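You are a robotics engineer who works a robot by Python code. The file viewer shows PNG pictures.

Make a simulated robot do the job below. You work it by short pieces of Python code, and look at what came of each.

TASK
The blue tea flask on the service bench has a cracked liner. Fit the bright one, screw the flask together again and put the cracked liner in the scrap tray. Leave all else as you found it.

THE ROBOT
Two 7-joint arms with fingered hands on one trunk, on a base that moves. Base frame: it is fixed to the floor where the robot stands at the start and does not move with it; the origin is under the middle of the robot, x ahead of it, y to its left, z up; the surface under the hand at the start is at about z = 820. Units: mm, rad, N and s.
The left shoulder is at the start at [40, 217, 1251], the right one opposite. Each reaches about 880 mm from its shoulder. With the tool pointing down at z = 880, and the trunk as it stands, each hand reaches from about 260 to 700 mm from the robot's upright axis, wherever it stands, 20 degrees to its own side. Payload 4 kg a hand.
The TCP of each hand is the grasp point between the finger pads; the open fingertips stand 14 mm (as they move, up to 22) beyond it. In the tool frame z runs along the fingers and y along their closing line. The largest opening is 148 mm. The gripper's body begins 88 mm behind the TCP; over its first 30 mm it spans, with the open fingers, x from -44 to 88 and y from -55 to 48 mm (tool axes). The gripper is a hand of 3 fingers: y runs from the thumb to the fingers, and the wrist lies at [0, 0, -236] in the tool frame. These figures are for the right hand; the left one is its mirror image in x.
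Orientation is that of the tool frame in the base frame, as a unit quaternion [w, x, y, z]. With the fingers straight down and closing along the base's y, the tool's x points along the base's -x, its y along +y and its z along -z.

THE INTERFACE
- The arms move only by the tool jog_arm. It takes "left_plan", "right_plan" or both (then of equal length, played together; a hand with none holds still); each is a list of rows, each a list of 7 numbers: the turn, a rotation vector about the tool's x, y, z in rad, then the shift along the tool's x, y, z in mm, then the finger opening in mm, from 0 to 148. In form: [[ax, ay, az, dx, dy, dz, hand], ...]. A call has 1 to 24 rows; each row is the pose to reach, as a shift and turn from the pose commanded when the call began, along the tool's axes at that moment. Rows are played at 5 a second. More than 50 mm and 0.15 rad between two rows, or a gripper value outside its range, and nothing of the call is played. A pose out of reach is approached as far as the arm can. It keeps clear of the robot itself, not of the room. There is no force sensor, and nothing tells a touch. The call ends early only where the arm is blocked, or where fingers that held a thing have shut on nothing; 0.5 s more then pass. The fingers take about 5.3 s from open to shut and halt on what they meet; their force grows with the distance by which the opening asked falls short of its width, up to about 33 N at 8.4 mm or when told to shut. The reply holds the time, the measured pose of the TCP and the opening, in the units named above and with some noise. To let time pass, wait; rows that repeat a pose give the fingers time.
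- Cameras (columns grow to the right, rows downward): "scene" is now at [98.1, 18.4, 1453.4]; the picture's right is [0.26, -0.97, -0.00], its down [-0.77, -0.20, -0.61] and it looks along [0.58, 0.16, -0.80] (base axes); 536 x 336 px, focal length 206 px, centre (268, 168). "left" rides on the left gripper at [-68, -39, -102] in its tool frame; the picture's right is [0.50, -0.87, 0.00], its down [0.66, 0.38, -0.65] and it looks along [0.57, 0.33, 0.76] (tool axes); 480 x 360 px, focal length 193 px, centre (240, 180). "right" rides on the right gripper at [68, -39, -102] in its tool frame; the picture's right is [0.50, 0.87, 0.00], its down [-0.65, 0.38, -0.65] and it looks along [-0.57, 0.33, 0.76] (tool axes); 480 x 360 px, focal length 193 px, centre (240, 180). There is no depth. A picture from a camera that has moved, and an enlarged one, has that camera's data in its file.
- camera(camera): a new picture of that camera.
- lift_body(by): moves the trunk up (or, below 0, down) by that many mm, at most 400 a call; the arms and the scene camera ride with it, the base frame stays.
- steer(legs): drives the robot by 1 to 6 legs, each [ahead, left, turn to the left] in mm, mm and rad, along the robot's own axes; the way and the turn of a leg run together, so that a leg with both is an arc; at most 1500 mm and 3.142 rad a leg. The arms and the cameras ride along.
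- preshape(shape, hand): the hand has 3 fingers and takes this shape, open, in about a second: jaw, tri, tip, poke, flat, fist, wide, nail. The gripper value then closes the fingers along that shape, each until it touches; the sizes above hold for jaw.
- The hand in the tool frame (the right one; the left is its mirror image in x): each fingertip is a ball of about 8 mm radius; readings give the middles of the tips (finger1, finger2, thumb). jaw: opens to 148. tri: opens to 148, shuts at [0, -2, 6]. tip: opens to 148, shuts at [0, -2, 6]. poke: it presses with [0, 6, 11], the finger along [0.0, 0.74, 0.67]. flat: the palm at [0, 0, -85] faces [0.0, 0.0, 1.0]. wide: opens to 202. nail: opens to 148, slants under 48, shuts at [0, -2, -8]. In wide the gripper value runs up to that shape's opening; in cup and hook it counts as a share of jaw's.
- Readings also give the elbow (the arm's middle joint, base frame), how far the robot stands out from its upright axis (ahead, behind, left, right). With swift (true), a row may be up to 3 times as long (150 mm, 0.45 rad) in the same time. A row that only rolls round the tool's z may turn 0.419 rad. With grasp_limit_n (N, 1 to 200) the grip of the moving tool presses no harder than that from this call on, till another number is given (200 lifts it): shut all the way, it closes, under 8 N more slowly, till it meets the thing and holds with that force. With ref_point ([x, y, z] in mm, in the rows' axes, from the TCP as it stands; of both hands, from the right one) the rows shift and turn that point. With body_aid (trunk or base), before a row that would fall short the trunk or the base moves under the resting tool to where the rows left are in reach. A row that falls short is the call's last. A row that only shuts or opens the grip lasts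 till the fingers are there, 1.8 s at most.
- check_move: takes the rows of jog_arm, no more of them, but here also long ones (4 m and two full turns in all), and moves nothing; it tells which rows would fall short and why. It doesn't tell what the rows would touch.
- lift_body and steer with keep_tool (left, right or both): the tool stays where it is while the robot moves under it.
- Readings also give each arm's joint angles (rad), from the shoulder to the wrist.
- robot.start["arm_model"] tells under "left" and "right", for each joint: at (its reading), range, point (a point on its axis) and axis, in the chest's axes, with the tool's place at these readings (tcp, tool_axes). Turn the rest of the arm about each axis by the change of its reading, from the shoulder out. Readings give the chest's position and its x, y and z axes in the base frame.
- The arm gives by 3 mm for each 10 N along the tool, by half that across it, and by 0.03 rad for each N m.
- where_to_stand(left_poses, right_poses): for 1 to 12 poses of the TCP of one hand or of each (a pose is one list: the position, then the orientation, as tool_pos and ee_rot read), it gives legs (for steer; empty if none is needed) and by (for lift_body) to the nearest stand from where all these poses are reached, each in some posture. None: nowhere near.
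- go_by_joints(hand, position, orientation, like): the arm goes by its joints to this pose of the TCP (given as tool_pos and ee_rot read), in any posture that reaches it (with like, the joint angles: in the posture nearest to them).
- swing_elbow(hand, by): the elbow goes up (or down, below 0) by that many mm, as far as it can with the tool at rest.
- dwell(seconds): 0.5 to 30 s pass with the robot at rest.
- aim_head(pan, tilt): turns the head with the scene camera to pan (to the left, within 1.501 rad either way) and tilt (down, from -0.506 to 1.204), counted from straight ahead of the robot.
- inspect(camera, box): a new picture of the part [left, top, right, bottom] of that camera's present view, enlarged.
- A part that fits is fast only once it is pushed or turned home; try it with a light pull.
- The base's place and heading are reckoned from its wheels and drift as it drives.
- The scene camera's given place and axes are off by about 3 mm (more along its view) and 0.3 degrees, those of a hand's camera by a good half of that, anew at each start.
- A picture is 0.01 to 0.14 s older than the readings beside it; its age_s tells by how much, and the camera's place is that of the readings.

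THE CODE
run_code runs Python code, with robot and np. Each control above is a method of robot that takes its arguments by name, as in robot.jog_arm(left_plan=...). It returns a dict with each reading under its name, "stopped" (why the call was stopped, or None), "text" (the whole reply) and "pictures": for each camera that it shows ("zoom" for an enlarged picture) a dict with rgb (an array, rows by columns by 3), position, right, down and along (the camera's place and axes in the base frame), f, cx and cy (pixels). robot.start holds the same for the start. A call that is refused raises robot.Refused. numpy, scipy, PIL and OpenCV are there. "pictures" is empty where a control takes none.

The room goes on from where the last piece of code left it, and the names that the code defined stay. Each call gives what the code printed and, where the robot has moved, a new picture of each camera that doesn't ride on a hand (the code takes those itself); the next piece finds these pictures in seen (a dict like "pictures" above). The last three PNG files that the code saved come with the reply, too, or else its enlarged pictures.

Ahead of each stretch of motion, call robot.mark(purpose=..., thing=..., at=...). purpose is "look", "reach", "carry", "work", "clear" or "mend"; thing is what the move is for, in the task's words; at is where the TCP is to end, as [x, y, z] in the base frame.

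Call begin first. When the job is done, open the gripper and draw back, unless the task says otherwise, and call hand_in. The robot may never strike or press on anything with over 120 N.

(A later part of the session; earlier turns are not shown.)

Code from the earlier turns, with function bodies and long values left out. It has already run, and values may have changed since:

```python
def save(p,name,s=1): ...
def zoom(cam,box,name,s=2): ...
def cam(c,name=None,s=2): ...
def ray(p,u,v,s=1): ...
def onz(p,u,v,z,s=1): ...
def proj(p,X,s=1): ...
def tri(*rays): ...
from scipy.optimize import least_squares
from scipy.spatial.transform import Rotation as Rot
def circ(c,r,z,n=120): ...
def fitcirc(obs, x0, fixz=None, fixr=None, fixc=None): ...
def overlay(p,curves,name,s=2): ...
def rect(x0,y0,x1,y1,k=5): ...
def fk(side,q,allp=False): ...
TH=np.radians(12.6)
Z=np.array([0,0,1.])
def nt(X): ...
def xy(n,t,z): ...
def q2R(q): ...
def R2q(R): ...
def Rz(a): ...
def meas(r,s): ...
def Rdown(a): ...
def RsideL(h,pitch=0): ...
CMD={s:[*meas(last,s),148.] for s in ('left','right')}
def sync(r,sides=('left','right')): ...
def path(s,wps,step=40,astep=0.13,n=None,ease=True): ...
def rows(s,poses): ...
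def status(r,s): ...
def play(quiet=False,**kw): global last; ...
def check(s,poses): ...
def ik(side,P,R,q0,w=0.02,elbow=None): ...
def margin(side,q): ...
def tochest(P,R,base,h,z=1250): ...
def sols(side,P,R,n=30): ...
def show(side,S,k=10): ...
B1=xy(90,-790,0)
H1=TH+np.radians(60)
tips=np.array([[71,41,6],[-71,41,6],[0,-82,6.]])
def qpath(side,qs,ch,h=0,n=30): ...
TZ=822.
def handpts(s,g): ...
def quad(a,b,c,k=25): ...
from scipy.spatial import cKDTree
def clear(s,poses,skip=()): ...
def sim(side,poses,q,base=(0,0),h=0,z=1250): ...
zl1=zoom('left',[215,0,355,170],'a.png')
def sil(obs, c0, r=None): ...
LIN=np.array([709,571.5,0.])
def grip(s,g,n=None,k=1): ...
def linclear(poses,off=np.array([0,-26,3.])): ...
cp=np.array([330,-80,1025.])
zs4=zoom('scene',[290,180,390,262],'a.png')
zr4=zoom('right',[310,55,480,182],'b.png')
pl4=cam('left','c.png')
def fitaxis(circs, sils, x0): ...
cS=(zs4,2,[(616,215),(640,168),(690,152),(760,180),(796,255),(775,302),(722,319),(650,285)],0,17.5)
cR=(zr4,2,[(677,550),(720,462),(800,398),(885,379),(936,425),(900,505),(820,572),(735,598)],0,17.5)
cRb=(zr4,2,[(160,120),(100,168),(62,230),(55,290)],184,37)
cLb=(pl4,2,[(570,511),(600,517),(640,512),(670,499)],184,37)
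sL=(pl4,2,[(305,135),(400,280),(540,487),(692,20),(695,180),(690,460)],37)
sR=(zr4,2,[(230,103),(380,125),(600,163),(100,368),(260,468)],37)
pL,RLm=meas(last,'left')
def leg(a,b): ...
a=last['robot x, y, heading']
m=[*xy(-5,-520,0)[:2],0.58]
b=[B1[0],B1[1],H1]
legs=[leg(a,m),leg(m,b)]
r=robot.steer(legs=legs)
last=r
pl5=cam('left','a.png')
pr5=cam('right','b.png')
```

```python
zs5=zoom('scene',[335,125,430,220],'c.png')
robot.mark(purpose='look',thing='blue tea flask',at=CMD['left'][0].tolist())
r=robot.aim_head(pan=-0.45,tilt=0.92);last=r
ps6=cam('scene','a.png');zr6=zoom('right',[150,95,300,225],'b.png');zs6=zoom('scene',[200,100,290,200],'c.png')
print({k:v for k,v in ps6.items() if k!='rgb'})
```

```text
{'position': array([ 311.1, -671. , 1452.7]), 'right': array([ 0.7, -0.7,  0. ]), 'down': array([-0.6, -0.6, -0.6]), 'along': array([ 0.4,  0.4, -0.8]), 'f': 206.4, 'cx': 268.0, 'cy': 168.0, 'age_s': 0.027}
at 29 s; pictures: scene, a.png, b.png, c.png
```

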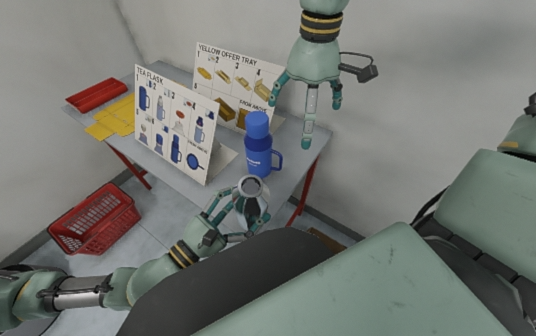

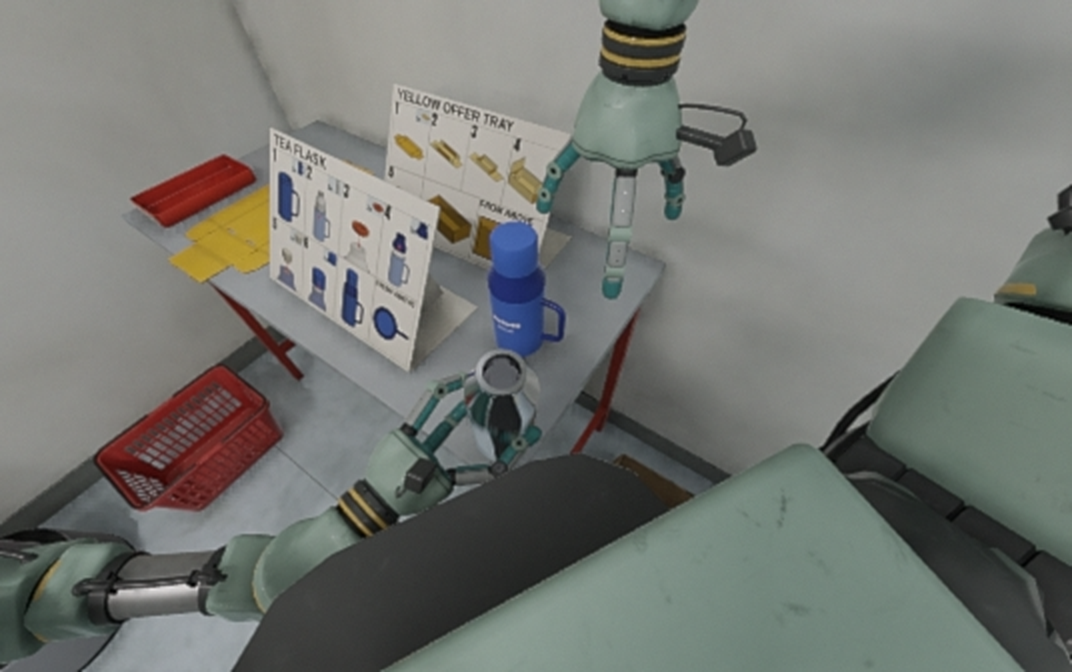

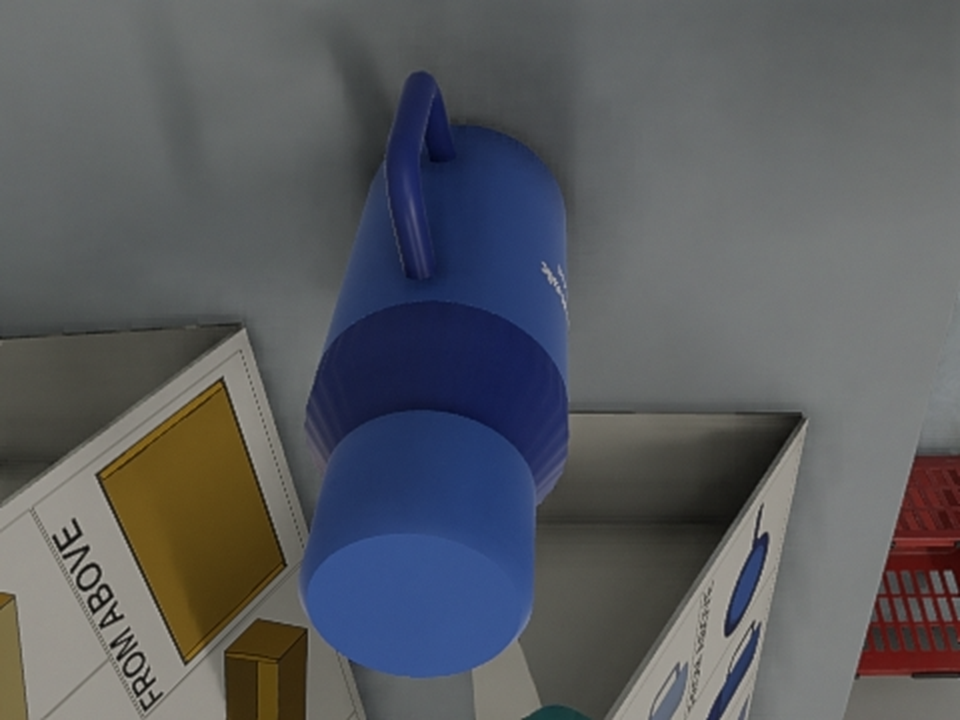

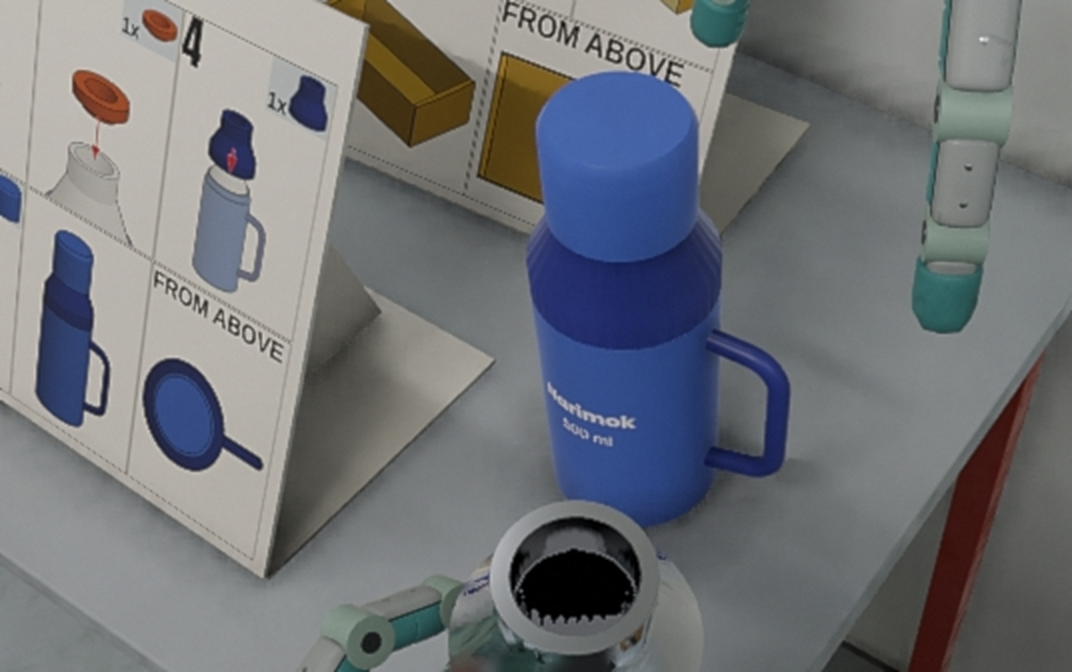

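```python
oT=[(zs6,2,[(545,110),(570,82),(620,72),(670,88),(690,125),(660,158),(610,168),(562,152)]),(zr6,2,[(307,595),(330,555),(410,533),(485,555),(521,605),(495,655),(420,677),(340,652)])]
oC=[(zs6,2,[(548,230),(580,256),(625,262),(670,249),(697,218)]),(zr6,2,[(330,460),(370,422),(430,410),(490,428),(530,470)])]
oS=[(zs6,2,[(540,310),(570,337),(620,349),(680,337),(715,305)]),(zr6,2,[(328,350),(370,313),(435,301),(500,318),(550,360),(566,395)])]
oB=[(zs6,2,[(562,490),(660,523),(690,510),(712,482)]),(zr6,2,[(378,170),(460,124),(500,133),(540,160),(563,200)])]
for nme,o,z,r_ in [('top',oT,1068,31.4),('cupb',oC,1016,34),('shb',oS,970,46),('bot',oB,823,45)]:
    print(nme,fitcirc(o,[608,-299,z,r_]),'| scene',fitcirc(o[:1],[608,-299,z,r_],fixz=z),'| right',fitcirc(o[1:],[608,-299,z,r_],fixz=z))
print('card corner',nt(onz(zs6,266,578,822,2)),nt(onz(zr6,803,413,822,2)),tri(ray(zs6,266,578,2),ray(zr6,804,414,2)),nt(onz(pl5,359,599,822,2)))
print('card base back',nt(onz(zs6,494,361,822,2)),nt(onz(pl5,387,433,822,2)))
print('card2',nt(onz(zr6,242,324,822,2)),nt(onz(zs6,809,125,822,2)),nt(onz(zr6,0,340,822,2)))
print('table',nt(onz(pr5,664,138,822,2)),nt(onz(pr5,106,142,822,2)),nt(onz(pr5,605,360,822,2)),nt(onz(ps6,664,263,822,2)))
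print('handle',tri(ray(zs6,776,382,2),ray(zr6,402,165,2)),tri(ray(zs6,770,463,2),ray(zr6,420,85,2)),onz(zr6,402,165,942,2))
zs7=zoom('scene',[200,160,290,250],'a.png');zr7=zoom('right',[310,55,480,182],'b.png')
```

```text
top (array([ 621.9, -312. , 1068.7,   31.4]), 1.61) | scene (array([ 622. , -313.4, 1068. ,   31.4]), 0.51) | right (array([ 622.4, -309. , 1068. ,   31.5]), 0.17)
cupb (array([ 622.1, -310.9, 1015.6,   34.4]), 1.66) | scene (array([ 622.9, -312.1, 1016. ,   35.7]), 0.15) | right (array([ 622.2, -308.6, 1016. ,   34.7]), 0.15)
shb (array([ 622.8, -311.5,  969.1,   44.5]), 1.67) | scene (array([ 623.8, -313.2,  970. ,   45.9]), 0.12) | right (array([ 622.9, -308. ,  970. ,   46.1]), 0.29)
bot (array([ 624. , -310.5,  820.6,   44.8]), 1.79) | scene (array([ 624.2, -312.6,  823. ,   46. ]), 0.25) | right (array([ 623.1, -307.3,  823. ,   46.4]), 0.28)
card corner [ 369.2 -318.4  822. ] [ 368.9 -315.5  822. ] (array([ 429.4, -230.3,  824.5]), [1.3, 1.3]) [ 367.6 -308.   822. ]
card base back [ 557.3 -327.1  822. ] [ 553.2 -320.3  822. ]
card2 [ 659.9 -381.1  822. ] [ 849.2 -378.9  822. ] [ 785.9 -375.2  822. ]
table [ 298.  -579.7  822. ] [ 885.4 -593.1  822. ] [ 303.6 -271.9  822. ] [ 883.9 -595.2  822. ]
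handle (array([ 647.9, -388.5,  938.8]), [3.0, 3.0]) (array([ 648.7, -388.8,  871.4]), [2.1, 2.1]) [ 647.5 -386.7  942. ]
at 29 s; pictures: a.png, b.png
```

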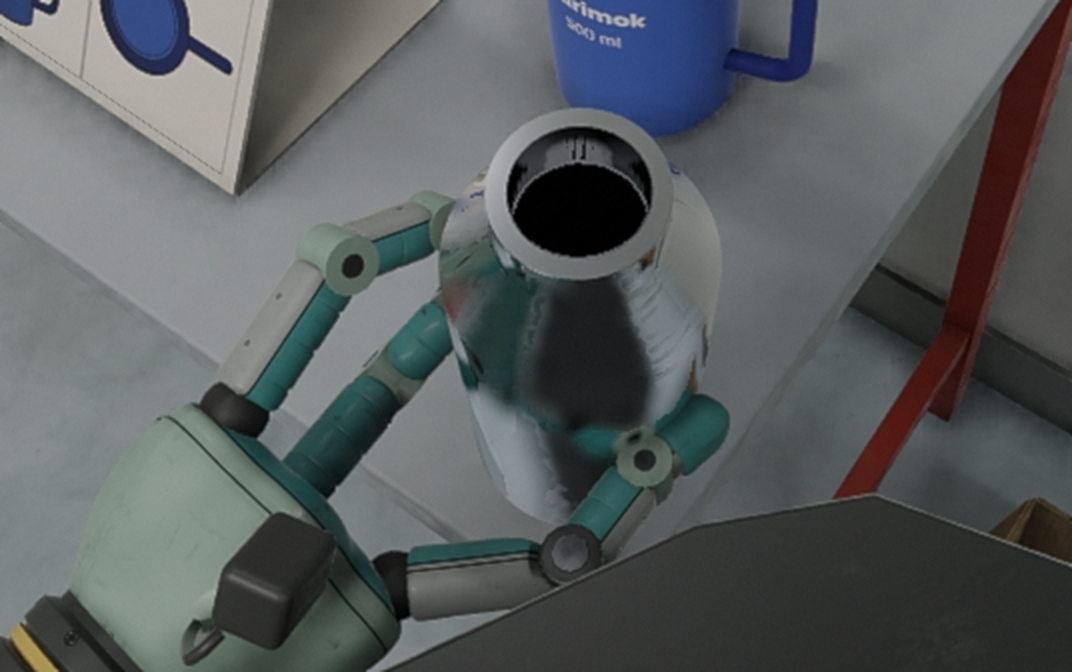

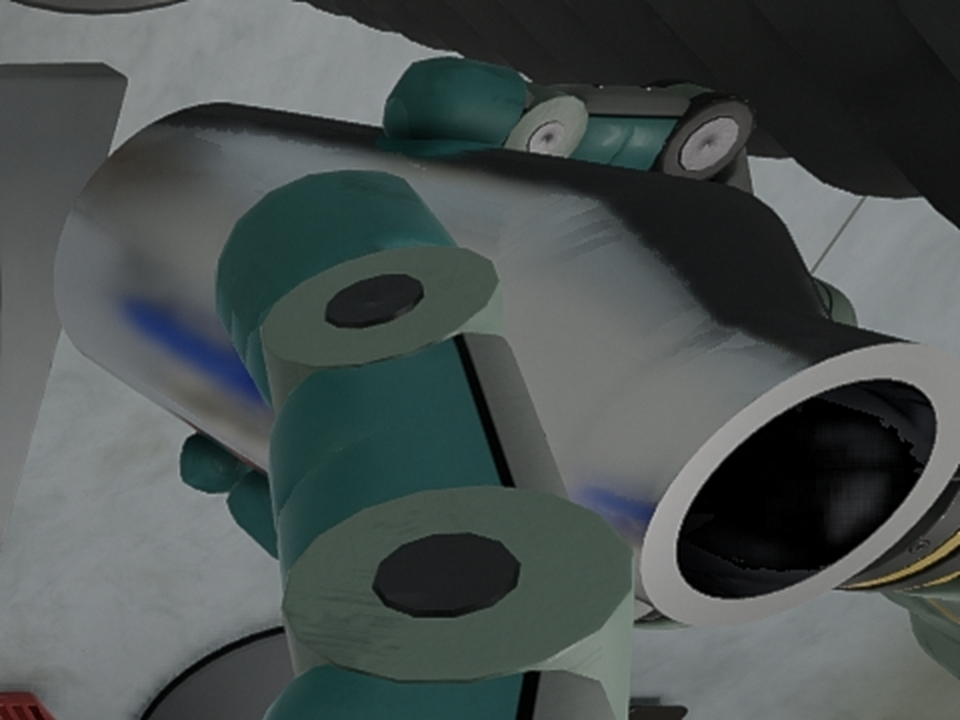

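```python
TH0=TH;TH=np.radians(11.5);nv=np.array([np.cos(TH),np.sin(TH),0]);tv=np.array([-np.sin(TH),np.cos(TH),0])
FL=np.array([622.7,-309,0.]);O=FL-528*nv+424.5*tv
def nt(X): X=np.asarray(X,float)-O;return np.array([X@nv,X@tv,X[2]])
def xy(n,t,z): return O+n*nv+t*tv+z*Z
print(nt(onz(pr5,664,138,822,2)),nt(onz(pr5,106,142,822,2)),nt(onz(zr6,803,413,822,2)),nt(onz(zr6,242,324,822,2)),nt(onz(zs6,809,125,822,2)))
CARD1=quad(xy(352,-307,822),xy(350,112,822),xy(500,-309,1088),45);CARD2=quad(xy(645,-367,822),xy(622,56,822),xy(790,-357,1090),45)
KD={'card1':cKDTree(CARD1),'card2':cKDTree(CARD2)};CYL={'flask':(FL,46,TZ,1068)}
aT=np.array([-0.99,-0.133,-0.053]);aT/=np.linalg.norm(aT);bT=np.array([81.8,-16.6,5.2])
pL,RLm=meas(last,'left');o,d=ray(pl5,302,131,2);X,_=tri((o,d),(pL+RLm@bT,RLm@aT));print('cone start above bottom',(X-pL-RLm@bT)@(RLm@aT))
o,d=ray(zl1,262,222,2);print(tri((o,d),(LIN,Z)));o,d=ray(zl1,259,66,2);print(tri((o,d),(LIN,Z)))
def align(R,a,b=Z):
    v=R@a;ax=np.cross(v,b);return Rot.from_rotvec(ax/np.linalg.norm(ax)*np.arctan2(np.linalg.norm(ax),v@b)).as_matrix()@R
RA=align(RsideL(np.radians(6)),aT);A=xy(337,-522,822.5);pA=A-RA@bT;print(pA,pL)
pp=path('left',[(pA+[0,0,45],RA),(pA+[0,0,8],RA)],step=22);check('left',pp+[(pA,RA,0)]);clear('left',[(p,R,110) for p,R,g in pp]+[(pA,RA,125)])
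print(np.round(sim('left',pp,last['left_joint angles'],last['robot x, y, heading'][:2],1.238)[-1],2).tolist())
```

```text
[ 288.4 -571.5  822. ] [ 876.  -573.5  822. ] [ 354.3 -305.9  822. ] [ 646.5 -366.   822. ] [ 835.7 -360.1  822. ]
cone start above bottom 152.00155115736626
(array([698.9, 587.1, 974.1]), [18.5, 18.5])
(array([703.5, 581.3, 999.6]), [11.2, 11.2])
[ 451.2 -415.5  901.5] [ 431.3 -460.4 1024.7]
8 rows: every row is in reach
left fingertips at the last pose, as now bent (base frame): [[455.0, -402.0, 919.0], [456.0, -403.0, 897.0], [463.0, -485.0, 912.0]]
clear {'card1': 150, 'card2': 306, 'table': 5, 'flask': 120}
[0.87, 0.57, -1.91, 1.95, -1.14, -0.67, -2.28]
at 29 s; pictures: scene
```

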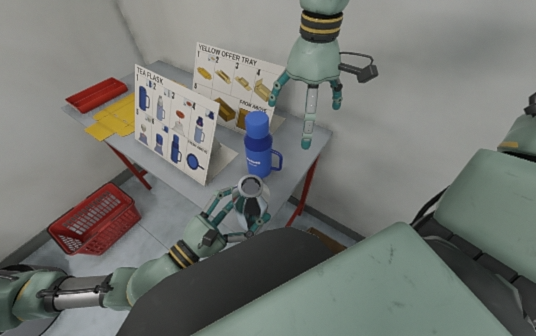

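```python
robot.mark(purpose='carry',thing='bright liner',at=pA.tolist())
r=play(left=pp);print(r['left_fingertips'])
prof=[(37,10),(37,152),(22.5,177),(22.5,194)]
C=[circ(A,r_,822.5+8+z) for r_,z in prof]
zs8=zoom('scene',[200,160,290,250],'a.png');overlay(zs8,C,'a.png');pl8=cam('left');overlay(pl8,C,'b.png');zr8=zoom('right',[270,55,440,182],'c.png');overlay(zr8,C,'c.png')
```

```text
left t=31.4 pos [ 451.  -416.9  911.3] err [-0.2 -1.4  1.8] rot err mrad [4.3 3.7 1.3] open 59.5 q [0.857, 0.571, -1.883, 1.979, -1.108, -0.661, -2.344] stopped None
[[-17.8, 12.0, 4.5], [4.1, 14.1, 6.8], [-0.3, -70.0, 3.8]]
at 31 s; pictures: scene, a.png, b.png, c.png
```

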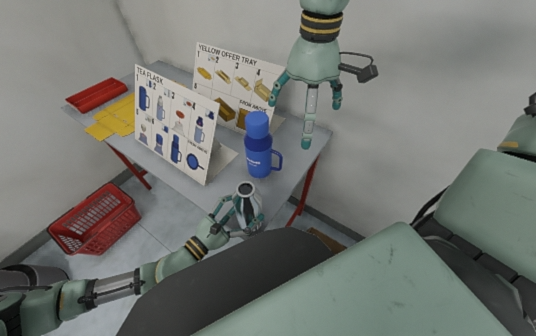

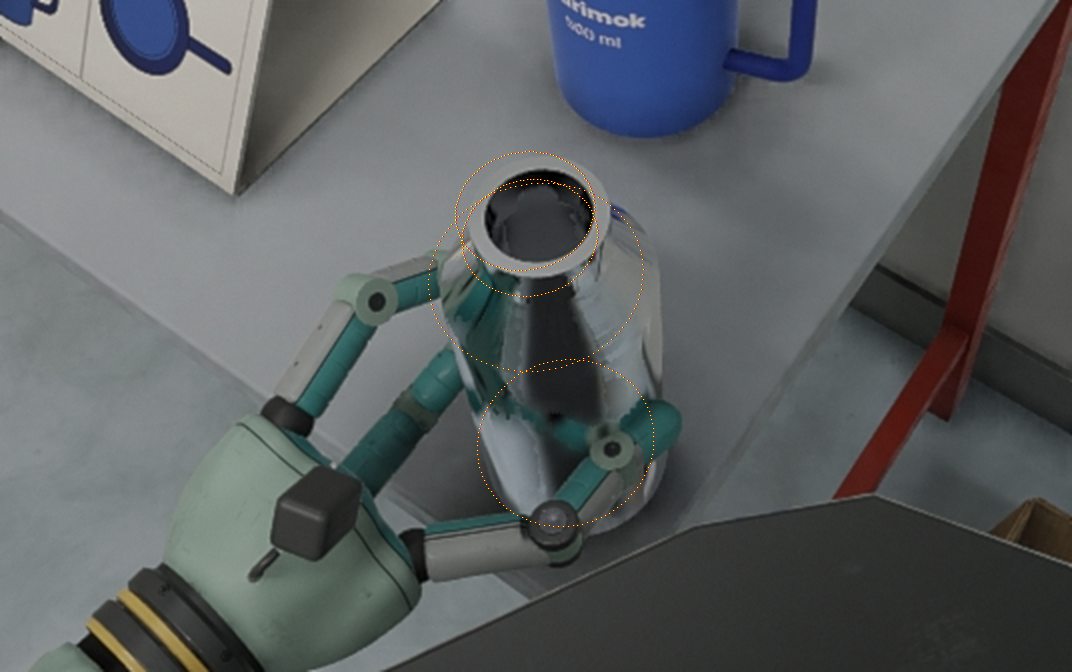

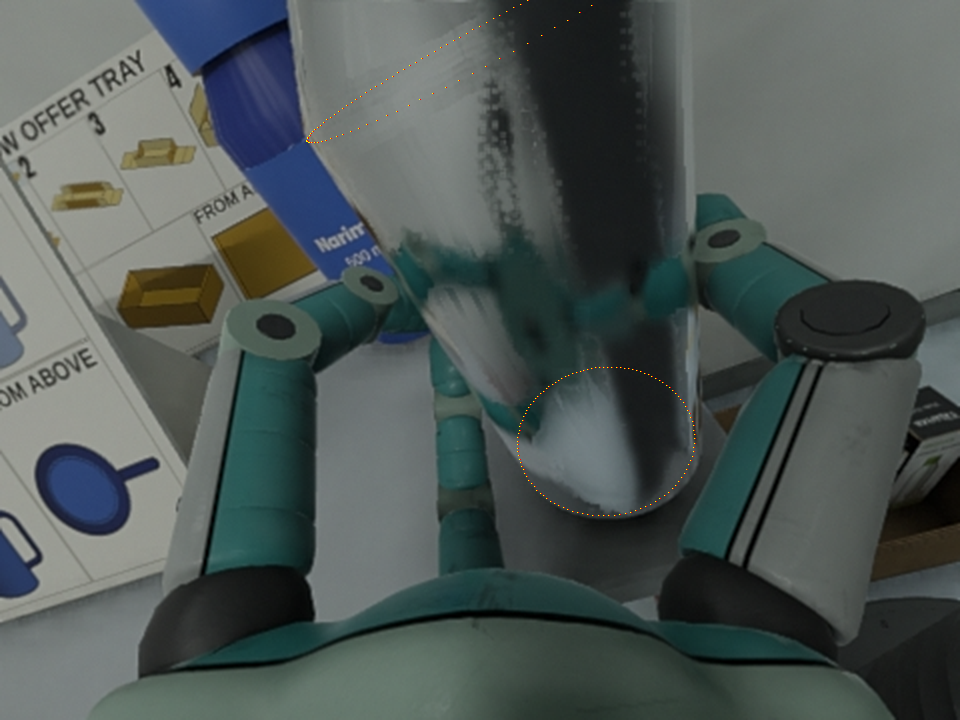

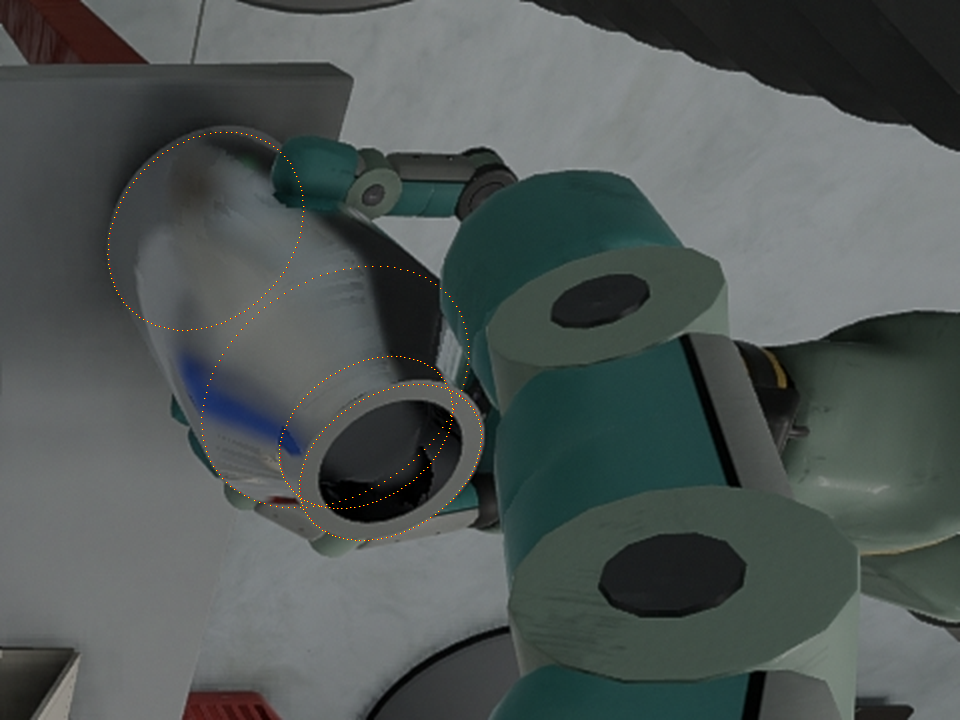

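```python
r=play(left=[(pA+[0,0,z],RA,0) for z in (4,1,-1,-2.5)]);print(r['left_fingertips'])
robot.mark(purpose='clear',thing='bright liner',at=(pA-RA[:,2]*75).tolist())
r=play(left=[(pA+[0,0,-2.5]-RA[:,1]*1,RA,70),(pA+[0,0,-2]-RA[:,1]*2,RA,80)]);print(r['left_fingertips'])
C=[circ(A,r_,822.5+z) for r_,z in prof]
pl8=cam('left');overlay(pl8,C,'b.png');zr8=zoom('right',[270,55,440,182],'c.png');overlay(zr8,C,'c.png')
```

```text
left t=32.5 pos [ 450.5 -419.4  902.1] err [-0.7 -3.9  3.1] rot err mrad [-2.5 -3.5  3.4] open 59.5 q [0.834, 0.565, -1.878, 1.943, -1.175, -0.656, -2.286] stopped None
[[-17.8, 12.0, 4.5], [3.0, 14.2, 5.4], [0.1, -70.7, 4.2]]
left t=33.5 pos [ 451.  -418.7  902.4] err [-0.4 -1.2  2.6] rot err mrad [-2.5 -2.4  0.4] open 82.2 q [0.834, 0.564, -1.88, 1.948, -1.164, -0.658, -2.297] stopped None
[[-36.0, 21.9, 5.1], [25.1, 20.7, 6.6], [-0.4, -73.5, 4.7]]
at 33 s; pictures: scene, b.png, c.png
```

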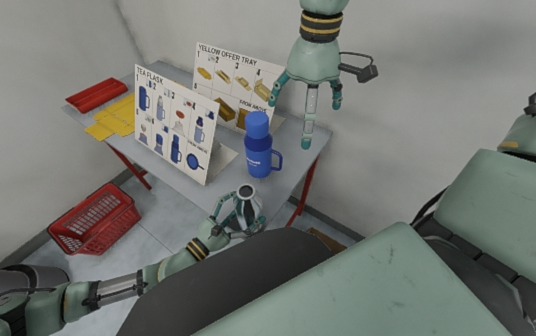

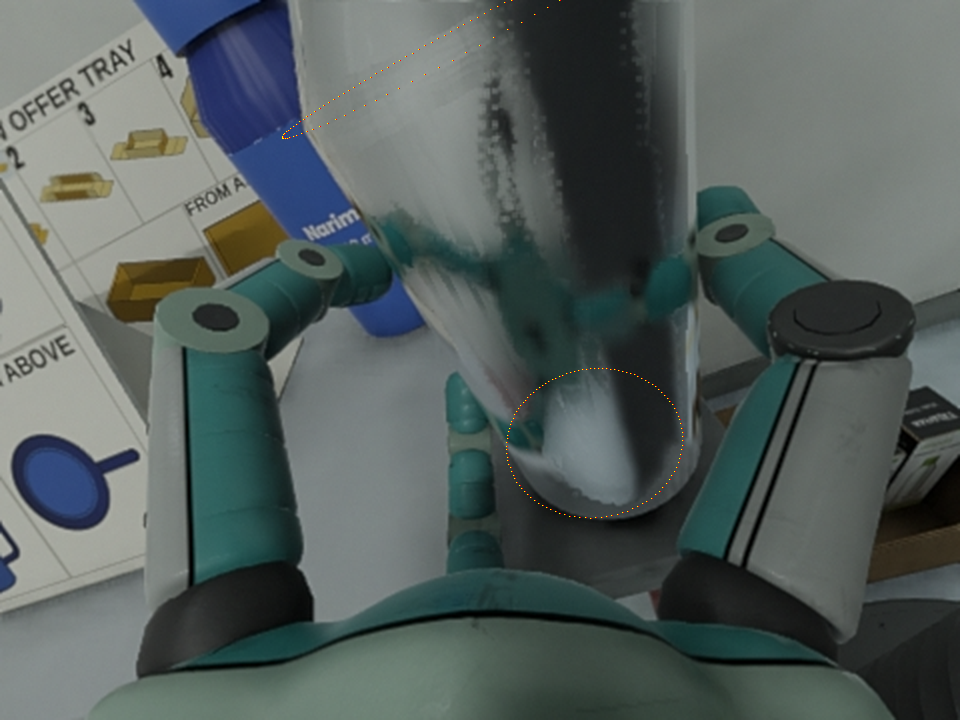

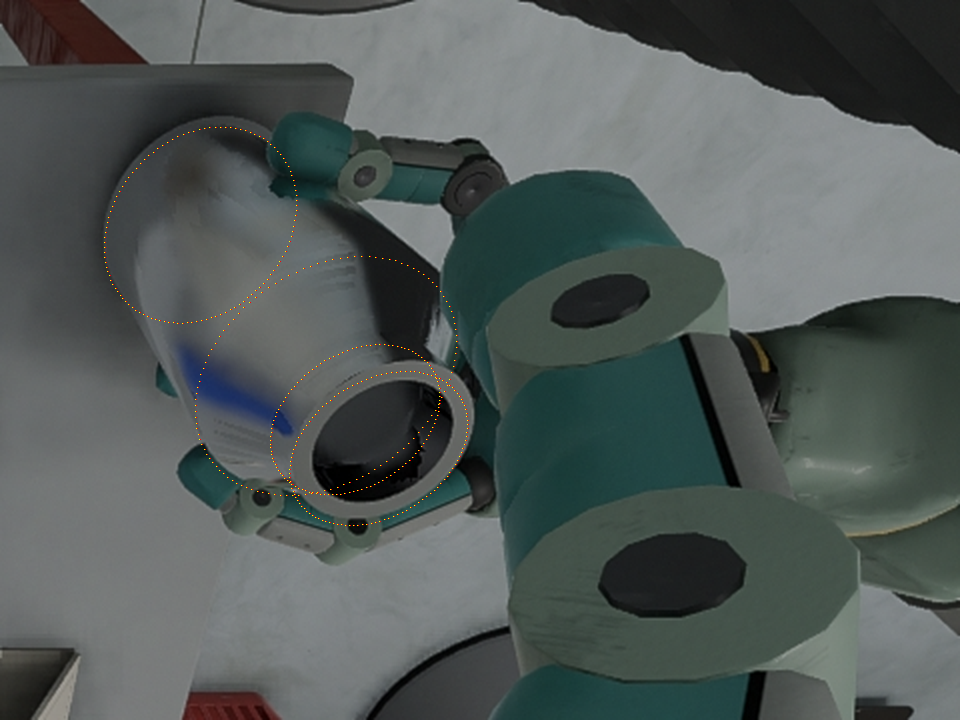

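```python
A=A+[0,-3,0];CYL['liner']=(A,37,TZ,1017)
hH=np.radians(6);RH=RsideL(hH)
gH=FL+[0,0,904]-RH@np.array([0,-22,-1.])
preH=gH-RH[:,2]*75+[0,0,3]
p0=CMD['left'][0];zz=RH[:,2];yy=RH[:,1]
lat=(gH-p0)@yy
pl_=[(p0,RA,92),(p0+[0,0,1],RA,100)]
sv=list(CMD['left']);CMD['left']=list(pl_[-1])
pl_+=path('left',[(p0-zz*40+[0,0,6],RA,108),(p0-zz*70+yy*35+[0,0,12],RH,116),(p0-zz*66+yy*(lat-35)+[0,0,14],RH,128),(p0-zz*15+yy*lat+[0,0,14],RH,142),(preH,RH,148)],step=26)
CMD['left']=sv
check('left',pl_+[(gH,RH,148)]);clear('left',pl_[5:]);clear('left',[(gH,RH,148)]);print(lat)
BASE=last['robot x, y, heading'][:2];HB=1.238
Pcup=xy(655,-520,0);Pstop=xy(665,-440,0);Psh=xy(755,-505,0)
yaw0=0.9
tgt=[(FL+[0,0,1110],Rdown(yaw0),100),(FL+[0,0,1045],Rdown(yaw0),100)]
pr_=path('right',tgt);Q=sim('right',pr_,last['right_joint angles'],BASE,HB);print(np.round(Q[-1],2).tolist())
for P in (Pcup+[0,0,860],Psh+[0,0,880],FL+[0,0,1200],A+[0,0,190],xy(430,-525,1012)):
    for yw in (1.5,3.0):
        pq=path('right',[(FL+[0,0,1100],Rdown(yw)),(P,Rdown(yw))]);Q=sim('right',pq,last['right_joint angles'],BASE,HB)
        r=robot.check_move(right_plan=rows('right',[(FL+[0,0,1100],Rdown(yw),100),(P,Rdown(yw),100)]));print(nt(P),yw,np.round(Q[-1],2).tolist(),r['text'][:120].split('\n')[0])
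```

```text
16 rows: every row is in reach
left fingertips at the last pose, as now bent (base frame): [[626.0, -266.0, 942.0], [626.0, -267.0, 880.0], [635.0, -361.0, 906.0]]
clear {'card1': 27, 'card2': 166, 'table': 4, 'flask': 34, 'liner': 16}
clear {'card1': 31, 'card2': 92, 'table': 1, 'flask': 0, 'liner': 58}
111.99282864674788
[-1.15, 2.57, 0.97, 1.61, -1.62, 1.41, 2.37]
[ 655. -520.  860.] 1.5 [-1.15, 2.57, 0.16, 1.67, -1.14, 0.34, 1.74] right hand would fall short: row 2 (row 2: joint 1, 2 at its end (1 is at the shoulder); short by 68.0 mm and 0.0 rad; a
[ 655. -520.  860.] 3.0 [-1.15, 2.57, 0.16, 1.67, -1.14, 0.34, 0.24] right hand would fall short: row 2 (row 2: joint 1, 2 at its end (1 is at the shoulder); short by 61.0 mm and 0.0 rad; a
[ 755. -505.  880.] 1.5 [-1.15, 2.57, 0.07, 1.44, -0.73, 0.36, 1.27] right hand would fall short: row 2 (row 2: joint 1, 2 at its end (1 is at the shoulder); short by 113.0 mm and 0.0 rad; 
[ 755. -505.  880.] 3.0 [-1.15, 2.57, 0.07, 1.44, -0.73, 0.36, -0.23] right hand would fall short: row 2 (row 2: joint 1, 2 at its end (1 is at the shoulder); short by 106.0 mm and 0.0 rad; 
[ 528.  -424.5 1200. ] 1.5 [-1.11, 2.57, 1.37, 1.42, -1.9, 2.09, 1.43] every row is in reach
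[ 528.  -424.5 1200. ] 3.0 [-1.11, 2.57, 1.37, 1.42, -1.9, 2.09, -0.07] every row is in reach
[ 336.4 -524.9 1012.5] 1.5 [-1.15, 2.57, 1.03, 2.33, -1.83, 1.11, 2.66] right hand would fall short: row 2 (row 2: joint 1, 2 at its end (1 is at the shoulder); short by 81.0 mm and 0.0 rad; a
[ 336.4 -524.9 1012.5] 3.0 [-1.15, 2.57, 1.03, 2.33, -1.83, 1.11, 1.16] right hand would fall short: row 2 (row 2: joint 1, 2 at its end (1 is at the shoulder); short by 90.0 mm and 0.0 rad; a
[ 430. -525. 1012.] 1.5 [-1.15, 2.49, 0.99, 2.17, -1.83, 1.34, 2.32] every row is in reach
[ 430. -525. 1012.] 3.0 [-1.15, 2.49, 0.99, 2.17, -1.83, 1.34, 0.82] every row is in reach
at 33 s; pictures: scene
```

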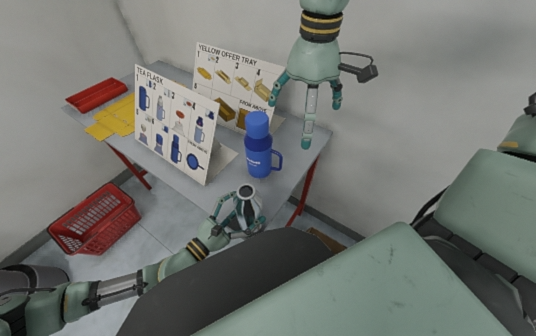

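```python
qr=np.array(last['right_joint angles']);chs=np.array(last['chest position'])
Pab=FL+[0,0,1140]
for like in ([1.9,0.7,-1.9,1.5,-1.7,1.9,2.6],[2.1,0.6,-2.1,1.5,-1.7,1.9,2.6],[1.7,0.8,-1.6,1.5,-1.7,1.9,2.6]):
  best=None
  for yw in np.arange(-1,2.5,0.25):
    q1,e=ik('right',*tochest(Pab,Rdown(yw),BASE,HB),np.array(like),w=0.01)
    sc=np.linalg.norm(q1-like)
    if e<0.01 and (best is None or sc<best[0]): best=(sc,yw,q1)
  sc,yw,q1=best;print(yw,np.round(q1,2).tolist())
  for s in np.linspace(0,1,7):
        p,RR,pts=fk('right',qr+(q1-qr)*s,True);p=Rz(HB)@p+chs;RR=Rz(HB)@RR;T=np.array([nt(p+RR@t) for t in tips])
        print('   ',nt(p),'zmin',T[:,2].min().round(),'nmax',T[:,0].max().round(),'elbow',nt(Rz(HB)@pts[3]+chs))
  for P in (FL+[0,0,1030],Pcup+[0,0,860],Psh+[0,0,880],FL+[0,0,1200],A+[0,0,190],xy(430,-525,1012)):
    Q=sim('right',[(Pab+(P-Pab)*s,Rdown(yw+2*s),0) for s in np.linspace(0,1,8)],q1,BASE,HB);print(nt(P),np.round(Q[-1],2).tolist())
```

```text
0.5 [2.0, 0.6, -1.89, 1.51, -1.8, 1.85, 2.57]
    [ 481.1 -588.2 1181.7] zmin 1176.0 nmax 552.0 elbow [ 525.1 -843.  1524.7]
    [ 595.3 -657.6 1209.6] zmin 1186.0 nmax 636.0 elbow [ 548.4 -985.  1467.4]
    [ 641.5 -693.7 1160.8] zmin 1120.0 nmax 703.0 elbow [  577.  -1048.1  1354.7]
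    [ 628.7 -646.8 1094.1] zmin 1049.0 nmax 693.0 elbow [  614.  -1013.1  1250.4]
    [ 577.6 -553.8 1065.1] zmin 1026.0 nmax 634.0 elbow [ 643.8 -906.3 1212.4]
    [ 528.8 -472.8 1079.9] zmin 1054.0 nmax 580.0 elbow [ 641.5 -782.9 1261.9]
    [ 527.2 -423.9 1139.1] zmin 1133.0 nmax 583.0 elbow [ 587.9 -696.6 1375.3]
[ 528.  -424.5 1030. ] [1.86, 0.6, -2.01, 1.59, -1.78, 1.56, 0.75]
[ 655. -520.  860.] [1.57, 0.84, -2.11, 1.45, -1.83, 1.21, 0.56]
[ 755. -505.  880.] [1.51, 0.75, -2.03, 0.92, -1.67, 1.36, 0.05]
[ 528.  -424.5 1200. ] [2.15, 0.54, -1.99, 1.42, -1.69, 1.91, 0.47]
[ 336.4 -524.9 1012.5] [1.85, 0.47, -1.92, 2.27, -1.94, 1.47, 1.62]
[ 430. -525. 1012.] [1.89, 0.69, -2.01, 2.17, -1.92, 1.48, 1.28]
0.5 [2.06, 0.58, -2.0, 1.51, -1.7, 1.76, 2.59]
    [ 481.1 -588.2 1181.7] zmin 1176.0 nmax 552.0 elbow [ 525.1 -843.  1524.7]
    [ 595.  -657.9 1208.3] zmin 1183.0 nmax 637.0 elbow [ 548.2 -987.5 1466.2]
    [ 638.4 -690.5 1157.4] zmin 1114.0 nmax 701.0 elbow [  577.4 -1049.5  1351.2]
    [ 620.8 -638.  1091.2] zmin 1045.0 nmax 685.0 elbow [  615.3 -1010.3  1247.3]
    [ 564.9 -543.7 1064.5] zmin 1024.0 nmax 620.0 elbow [ 644.8 -899.9 1214.7]
    [ 517.3 -466.9 1078.9] zmin 1052.0 nmax 567.0 elbow [ 639.8 -777.3 1272.5]
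    [ 527.2 -423.9 1139.1] zmin 1133.0 nmax 583.0 elbow [ 580.9 -697.6 1392.3]
[ 528.  -424.5 1030. ] [1.9, 0.58, -2.08, 1.59, -1.72, 1.49, 0.76]
[ 655. -520.  860.] [1.61, 0.82, -2.2, 1.45, -1.77, 1.16, 0.57]
[ 755. -505.  880.] [1.54, 0.74, -2.1, 0.92, -1.6, 1.32, 0.05]
[ 528.  -424.5 1200. ] [2.19, 0.53, -2.05, 1.42, -1.62, 1.86, 0.47]
[ 336.4 -524.9 1012.5] [1.91, 0.45, -2.0, 2.27, -1.88, 1.38, 1.65]
[ 430. -525. 1012.] [1.95, 0.67, -2.09, 2.17, -1.86, 1.39, 1.31]
0.5 [1.92, 0.61, -1.75, 1.51, -1.93, 1.97, 2.54]
    [ 481.1 -588.2 1181.7] zmin 1176.0 nmax 552.0 elbow [ 525.1 -843.  1524.7]
    [ 595.7 -657.2 1210.8] zmin 1189.0 nmax 638.0 elbow [ 548.9 -982.2 1468.4]
    [ 644.8 -697.1 1164.5] zmin 1126.0 nmax 706.0 elbow [  577.1 -1046.   1358.2]
    [ 637.3 -656.6 1097.2] zmin 1054.0 nmax 702.0 elbow [  612.9 -1015.2  1253.3]
    [ 591.5 -565.6 1065.6] zmin 1028.0 nmax 649.0 elbow [ 642.5 -912.4 1209.2]
    [ 541.7 -480.  1080.3] zmin 1055.0 nmax 594.0 elbow [ 642.7 -788.  1249.3]
    [ 527.2 -423.9 1139.1] zmin 1133.0 nmax 583.0 elbow [ 594.4 -694.4 1354.8]
[ 528.  -424.5 1030. ] [1.81, 0.62, -1.91, 1.59, -1.87, 1.64, 0.74]
[ 655. -520.  860.] [1.51, 0.86, -2.0, 1.45, -1.91, 1.29, 0.54]
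[ 755. -505.  880.] [1.47, 0.76, -1.93, 0.92, -1.76, 1.41, 0.04]
[ 528.  -424.5 1200. ] [2.11, 0.56, -1.9, 1.42, -1.77, 1.97, 0.46]
[ 336.4 -524.9 1012.5] [1.77, 0.5, -1.83, 2.27, -2.0, 1.59, 1.58]
[ 430. -525. 1012.] [1.81, 0.72, -1.9, 2.17, -1.98, 1.59, 1.25]
at 33 s; pictures: none, as the robot has not moved
```

```python
robot.mark(purpose='clear',thing='bright liner',at=pl_[5][0].tolist())
r=play(left=pl_[:6]);print(r['left_fingertips'])
robot.mark(purpose='reach',thing='blue tea flask',at=gH.tolist())
r=play(left=pl_[6:]);print(r['left_fingertips'])
fprof=[(46,823),(46,969),(46,987),(34.5,1016),(34.5,1064)]
pl9=cam('left');overlay(pl9,[circ(FL,r_,z) for r_,z in fprof],'a.png');zr9=zoom('right',[170,60,370,210],'b.png');zs9=zoom('scene',[195,105,305,235],'c.png')
Pab=xy(520,-470,1250)
q1,e=ik('right',*tochest(Pab,Rdown(0.5),BASE,HB),np.array([2.1,0.6,-1.8,1.6,-1.8,2.0,2.5]),w=0.01);print(np.round(q1,2).tolist(),e)
for s in np.linspace(0,1,9):
        p,RR,pts=fk('right',qr+(q1-qr)*s,True);p=Rz(HB)@p+chs;RR=Rz(HB)@RR;T=np.array([nt(p+RR@t) for t in tips])
        print('   ',nt(p),'zmin',T[:,2].min().round(),'nmax',T[:,0].max().round())
```

```text
left t=35.4 pos [ 377.3 -391.   914.5] err [-0.8 -2.1  2.6] rot err mrad [ 0.1 -1.4 -2.9] open 116.8 q [0.873, 0.757, -1.932, 1.974, -1.52, -0.705, -2.058] stopped None
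[[-57.0, 34.7, 6.0], [56.7, 33.1, 6.4], [0.4, -67.5, 6.5]]
left t=37.6 pos [ 548.7 -295.   908.4] err [ 1.9 -0.1  1.4] rot err mrad [-0.   0.  -2.8] open 147.0 q [1.012, 0.318, -1.864, 1.419, -1.567, -0.614, -1.738] stopped None
[[-71.3, 41.1, 6.1], [71.2, 40.3, 6.8], [0.9, -82.8, 5.6]]
[2.21, 0.64, -1.85, 1.52, -1.8, 2.12, 2.43] 3.150561661215282e-05
    [ 481.1 -588.2 1181.7] zmin 1176.0 nmax 552.0
    [ 570. -644. 1220.] zmin 1202.0 nmax 619.0
    [ 618.8 -692.7 1210.7] zmin 1177.0 nmax 671.0
    [ 633.4 -698.5 1172.5] zmin 1128.0 nmax 695.0
    [ 620.6 -657.8 1138.1] zmin 1091.0 nmax 682.0
    [ 588.6 -593.2 1128.6] zmin 1084.0 nmax 643.0
    [ 550.9 -531.8 1146. ] zmin 1110.0 nmax 599.0
    [ 524.3 -489.  1185.3] zmin 1163.0 nmax 572.0
    [ 519.2 -469.4 1249.1] zmin 1243.0 nmax 575.0
at 38 s; pictures: scene, a.png, b.png, c.png
```

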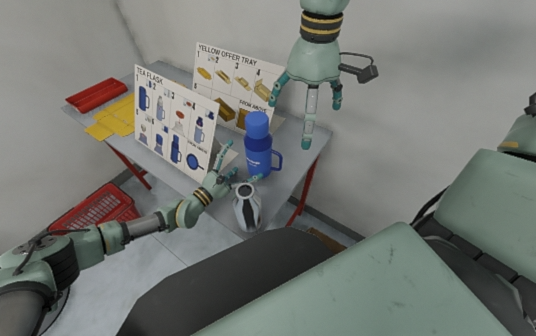

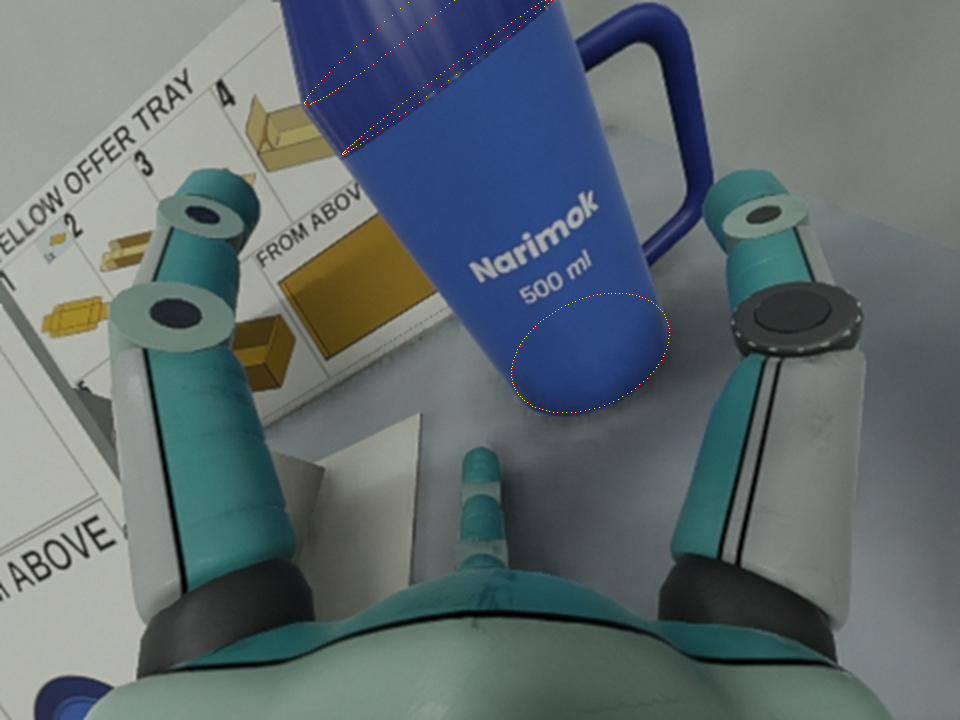

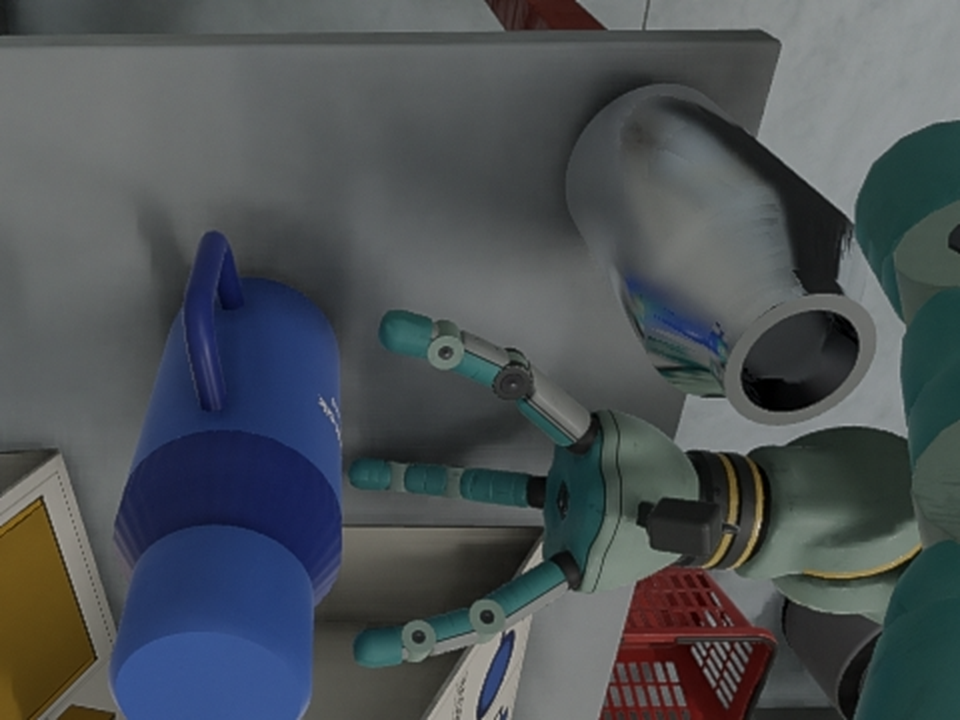

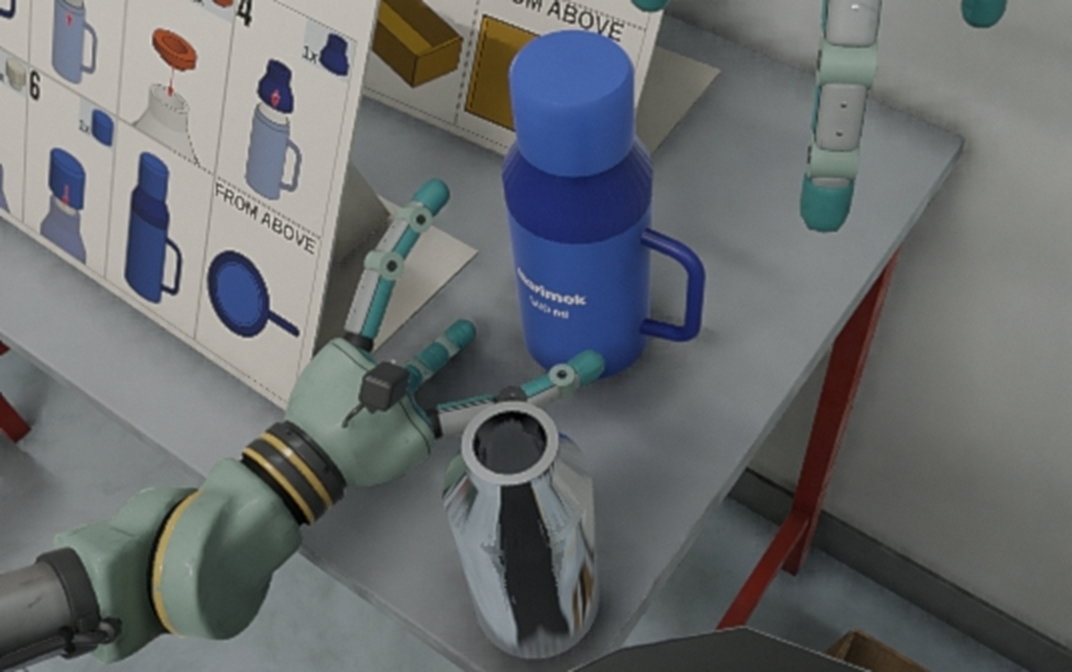

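```python
gH=FL+[0,0,904.5]-RH@np.array([0,-22,1.])
r=play(left=path('left',[(gH,RH,148)],step=18))
robot.mark(purpose='work',thing='blue tea flask',at=gH.tolist())
r=grip('left',120,200)
pl9=cam('left');overlay(pl9,[circ(FL,r_,z) for r_,z in fprof],'a.png');zr9=zoom('right',[150,95,300,225],'b.png');overlay(zr9,[circ(FL,r_,z) for r_,z in fprof],'b.png');zs9=zoom('scene',[200,100,290,200],'c.png')
```

```text
left t=39.6 pos [ 620.  -287.2  906.1] err [0.6 0.  1.6] rot err mrad [ 1.5 -1.3 -4.3] open 147.0 q [1.026, 0.115, -1.869, 1.161, -1.62, -0.606, -1.6] stopped None
left t=41.1 pos [ 620.4 -287.6  907. ] err [ 1.  -0.4  2.5] rot err mrad [ 3.  -2.7 -2.8] open 107.4 q [1.026, 0.117, -1.868, 1.164, -1.618, -0.604, -1.606] stopped None
[[-45.2, 33.7, 8.3], [45.3, 31.8, 7.6], [0.1, -71.0, 4.8]]
at 41 s; pictures: scene, a.png, b.png, c.png
```

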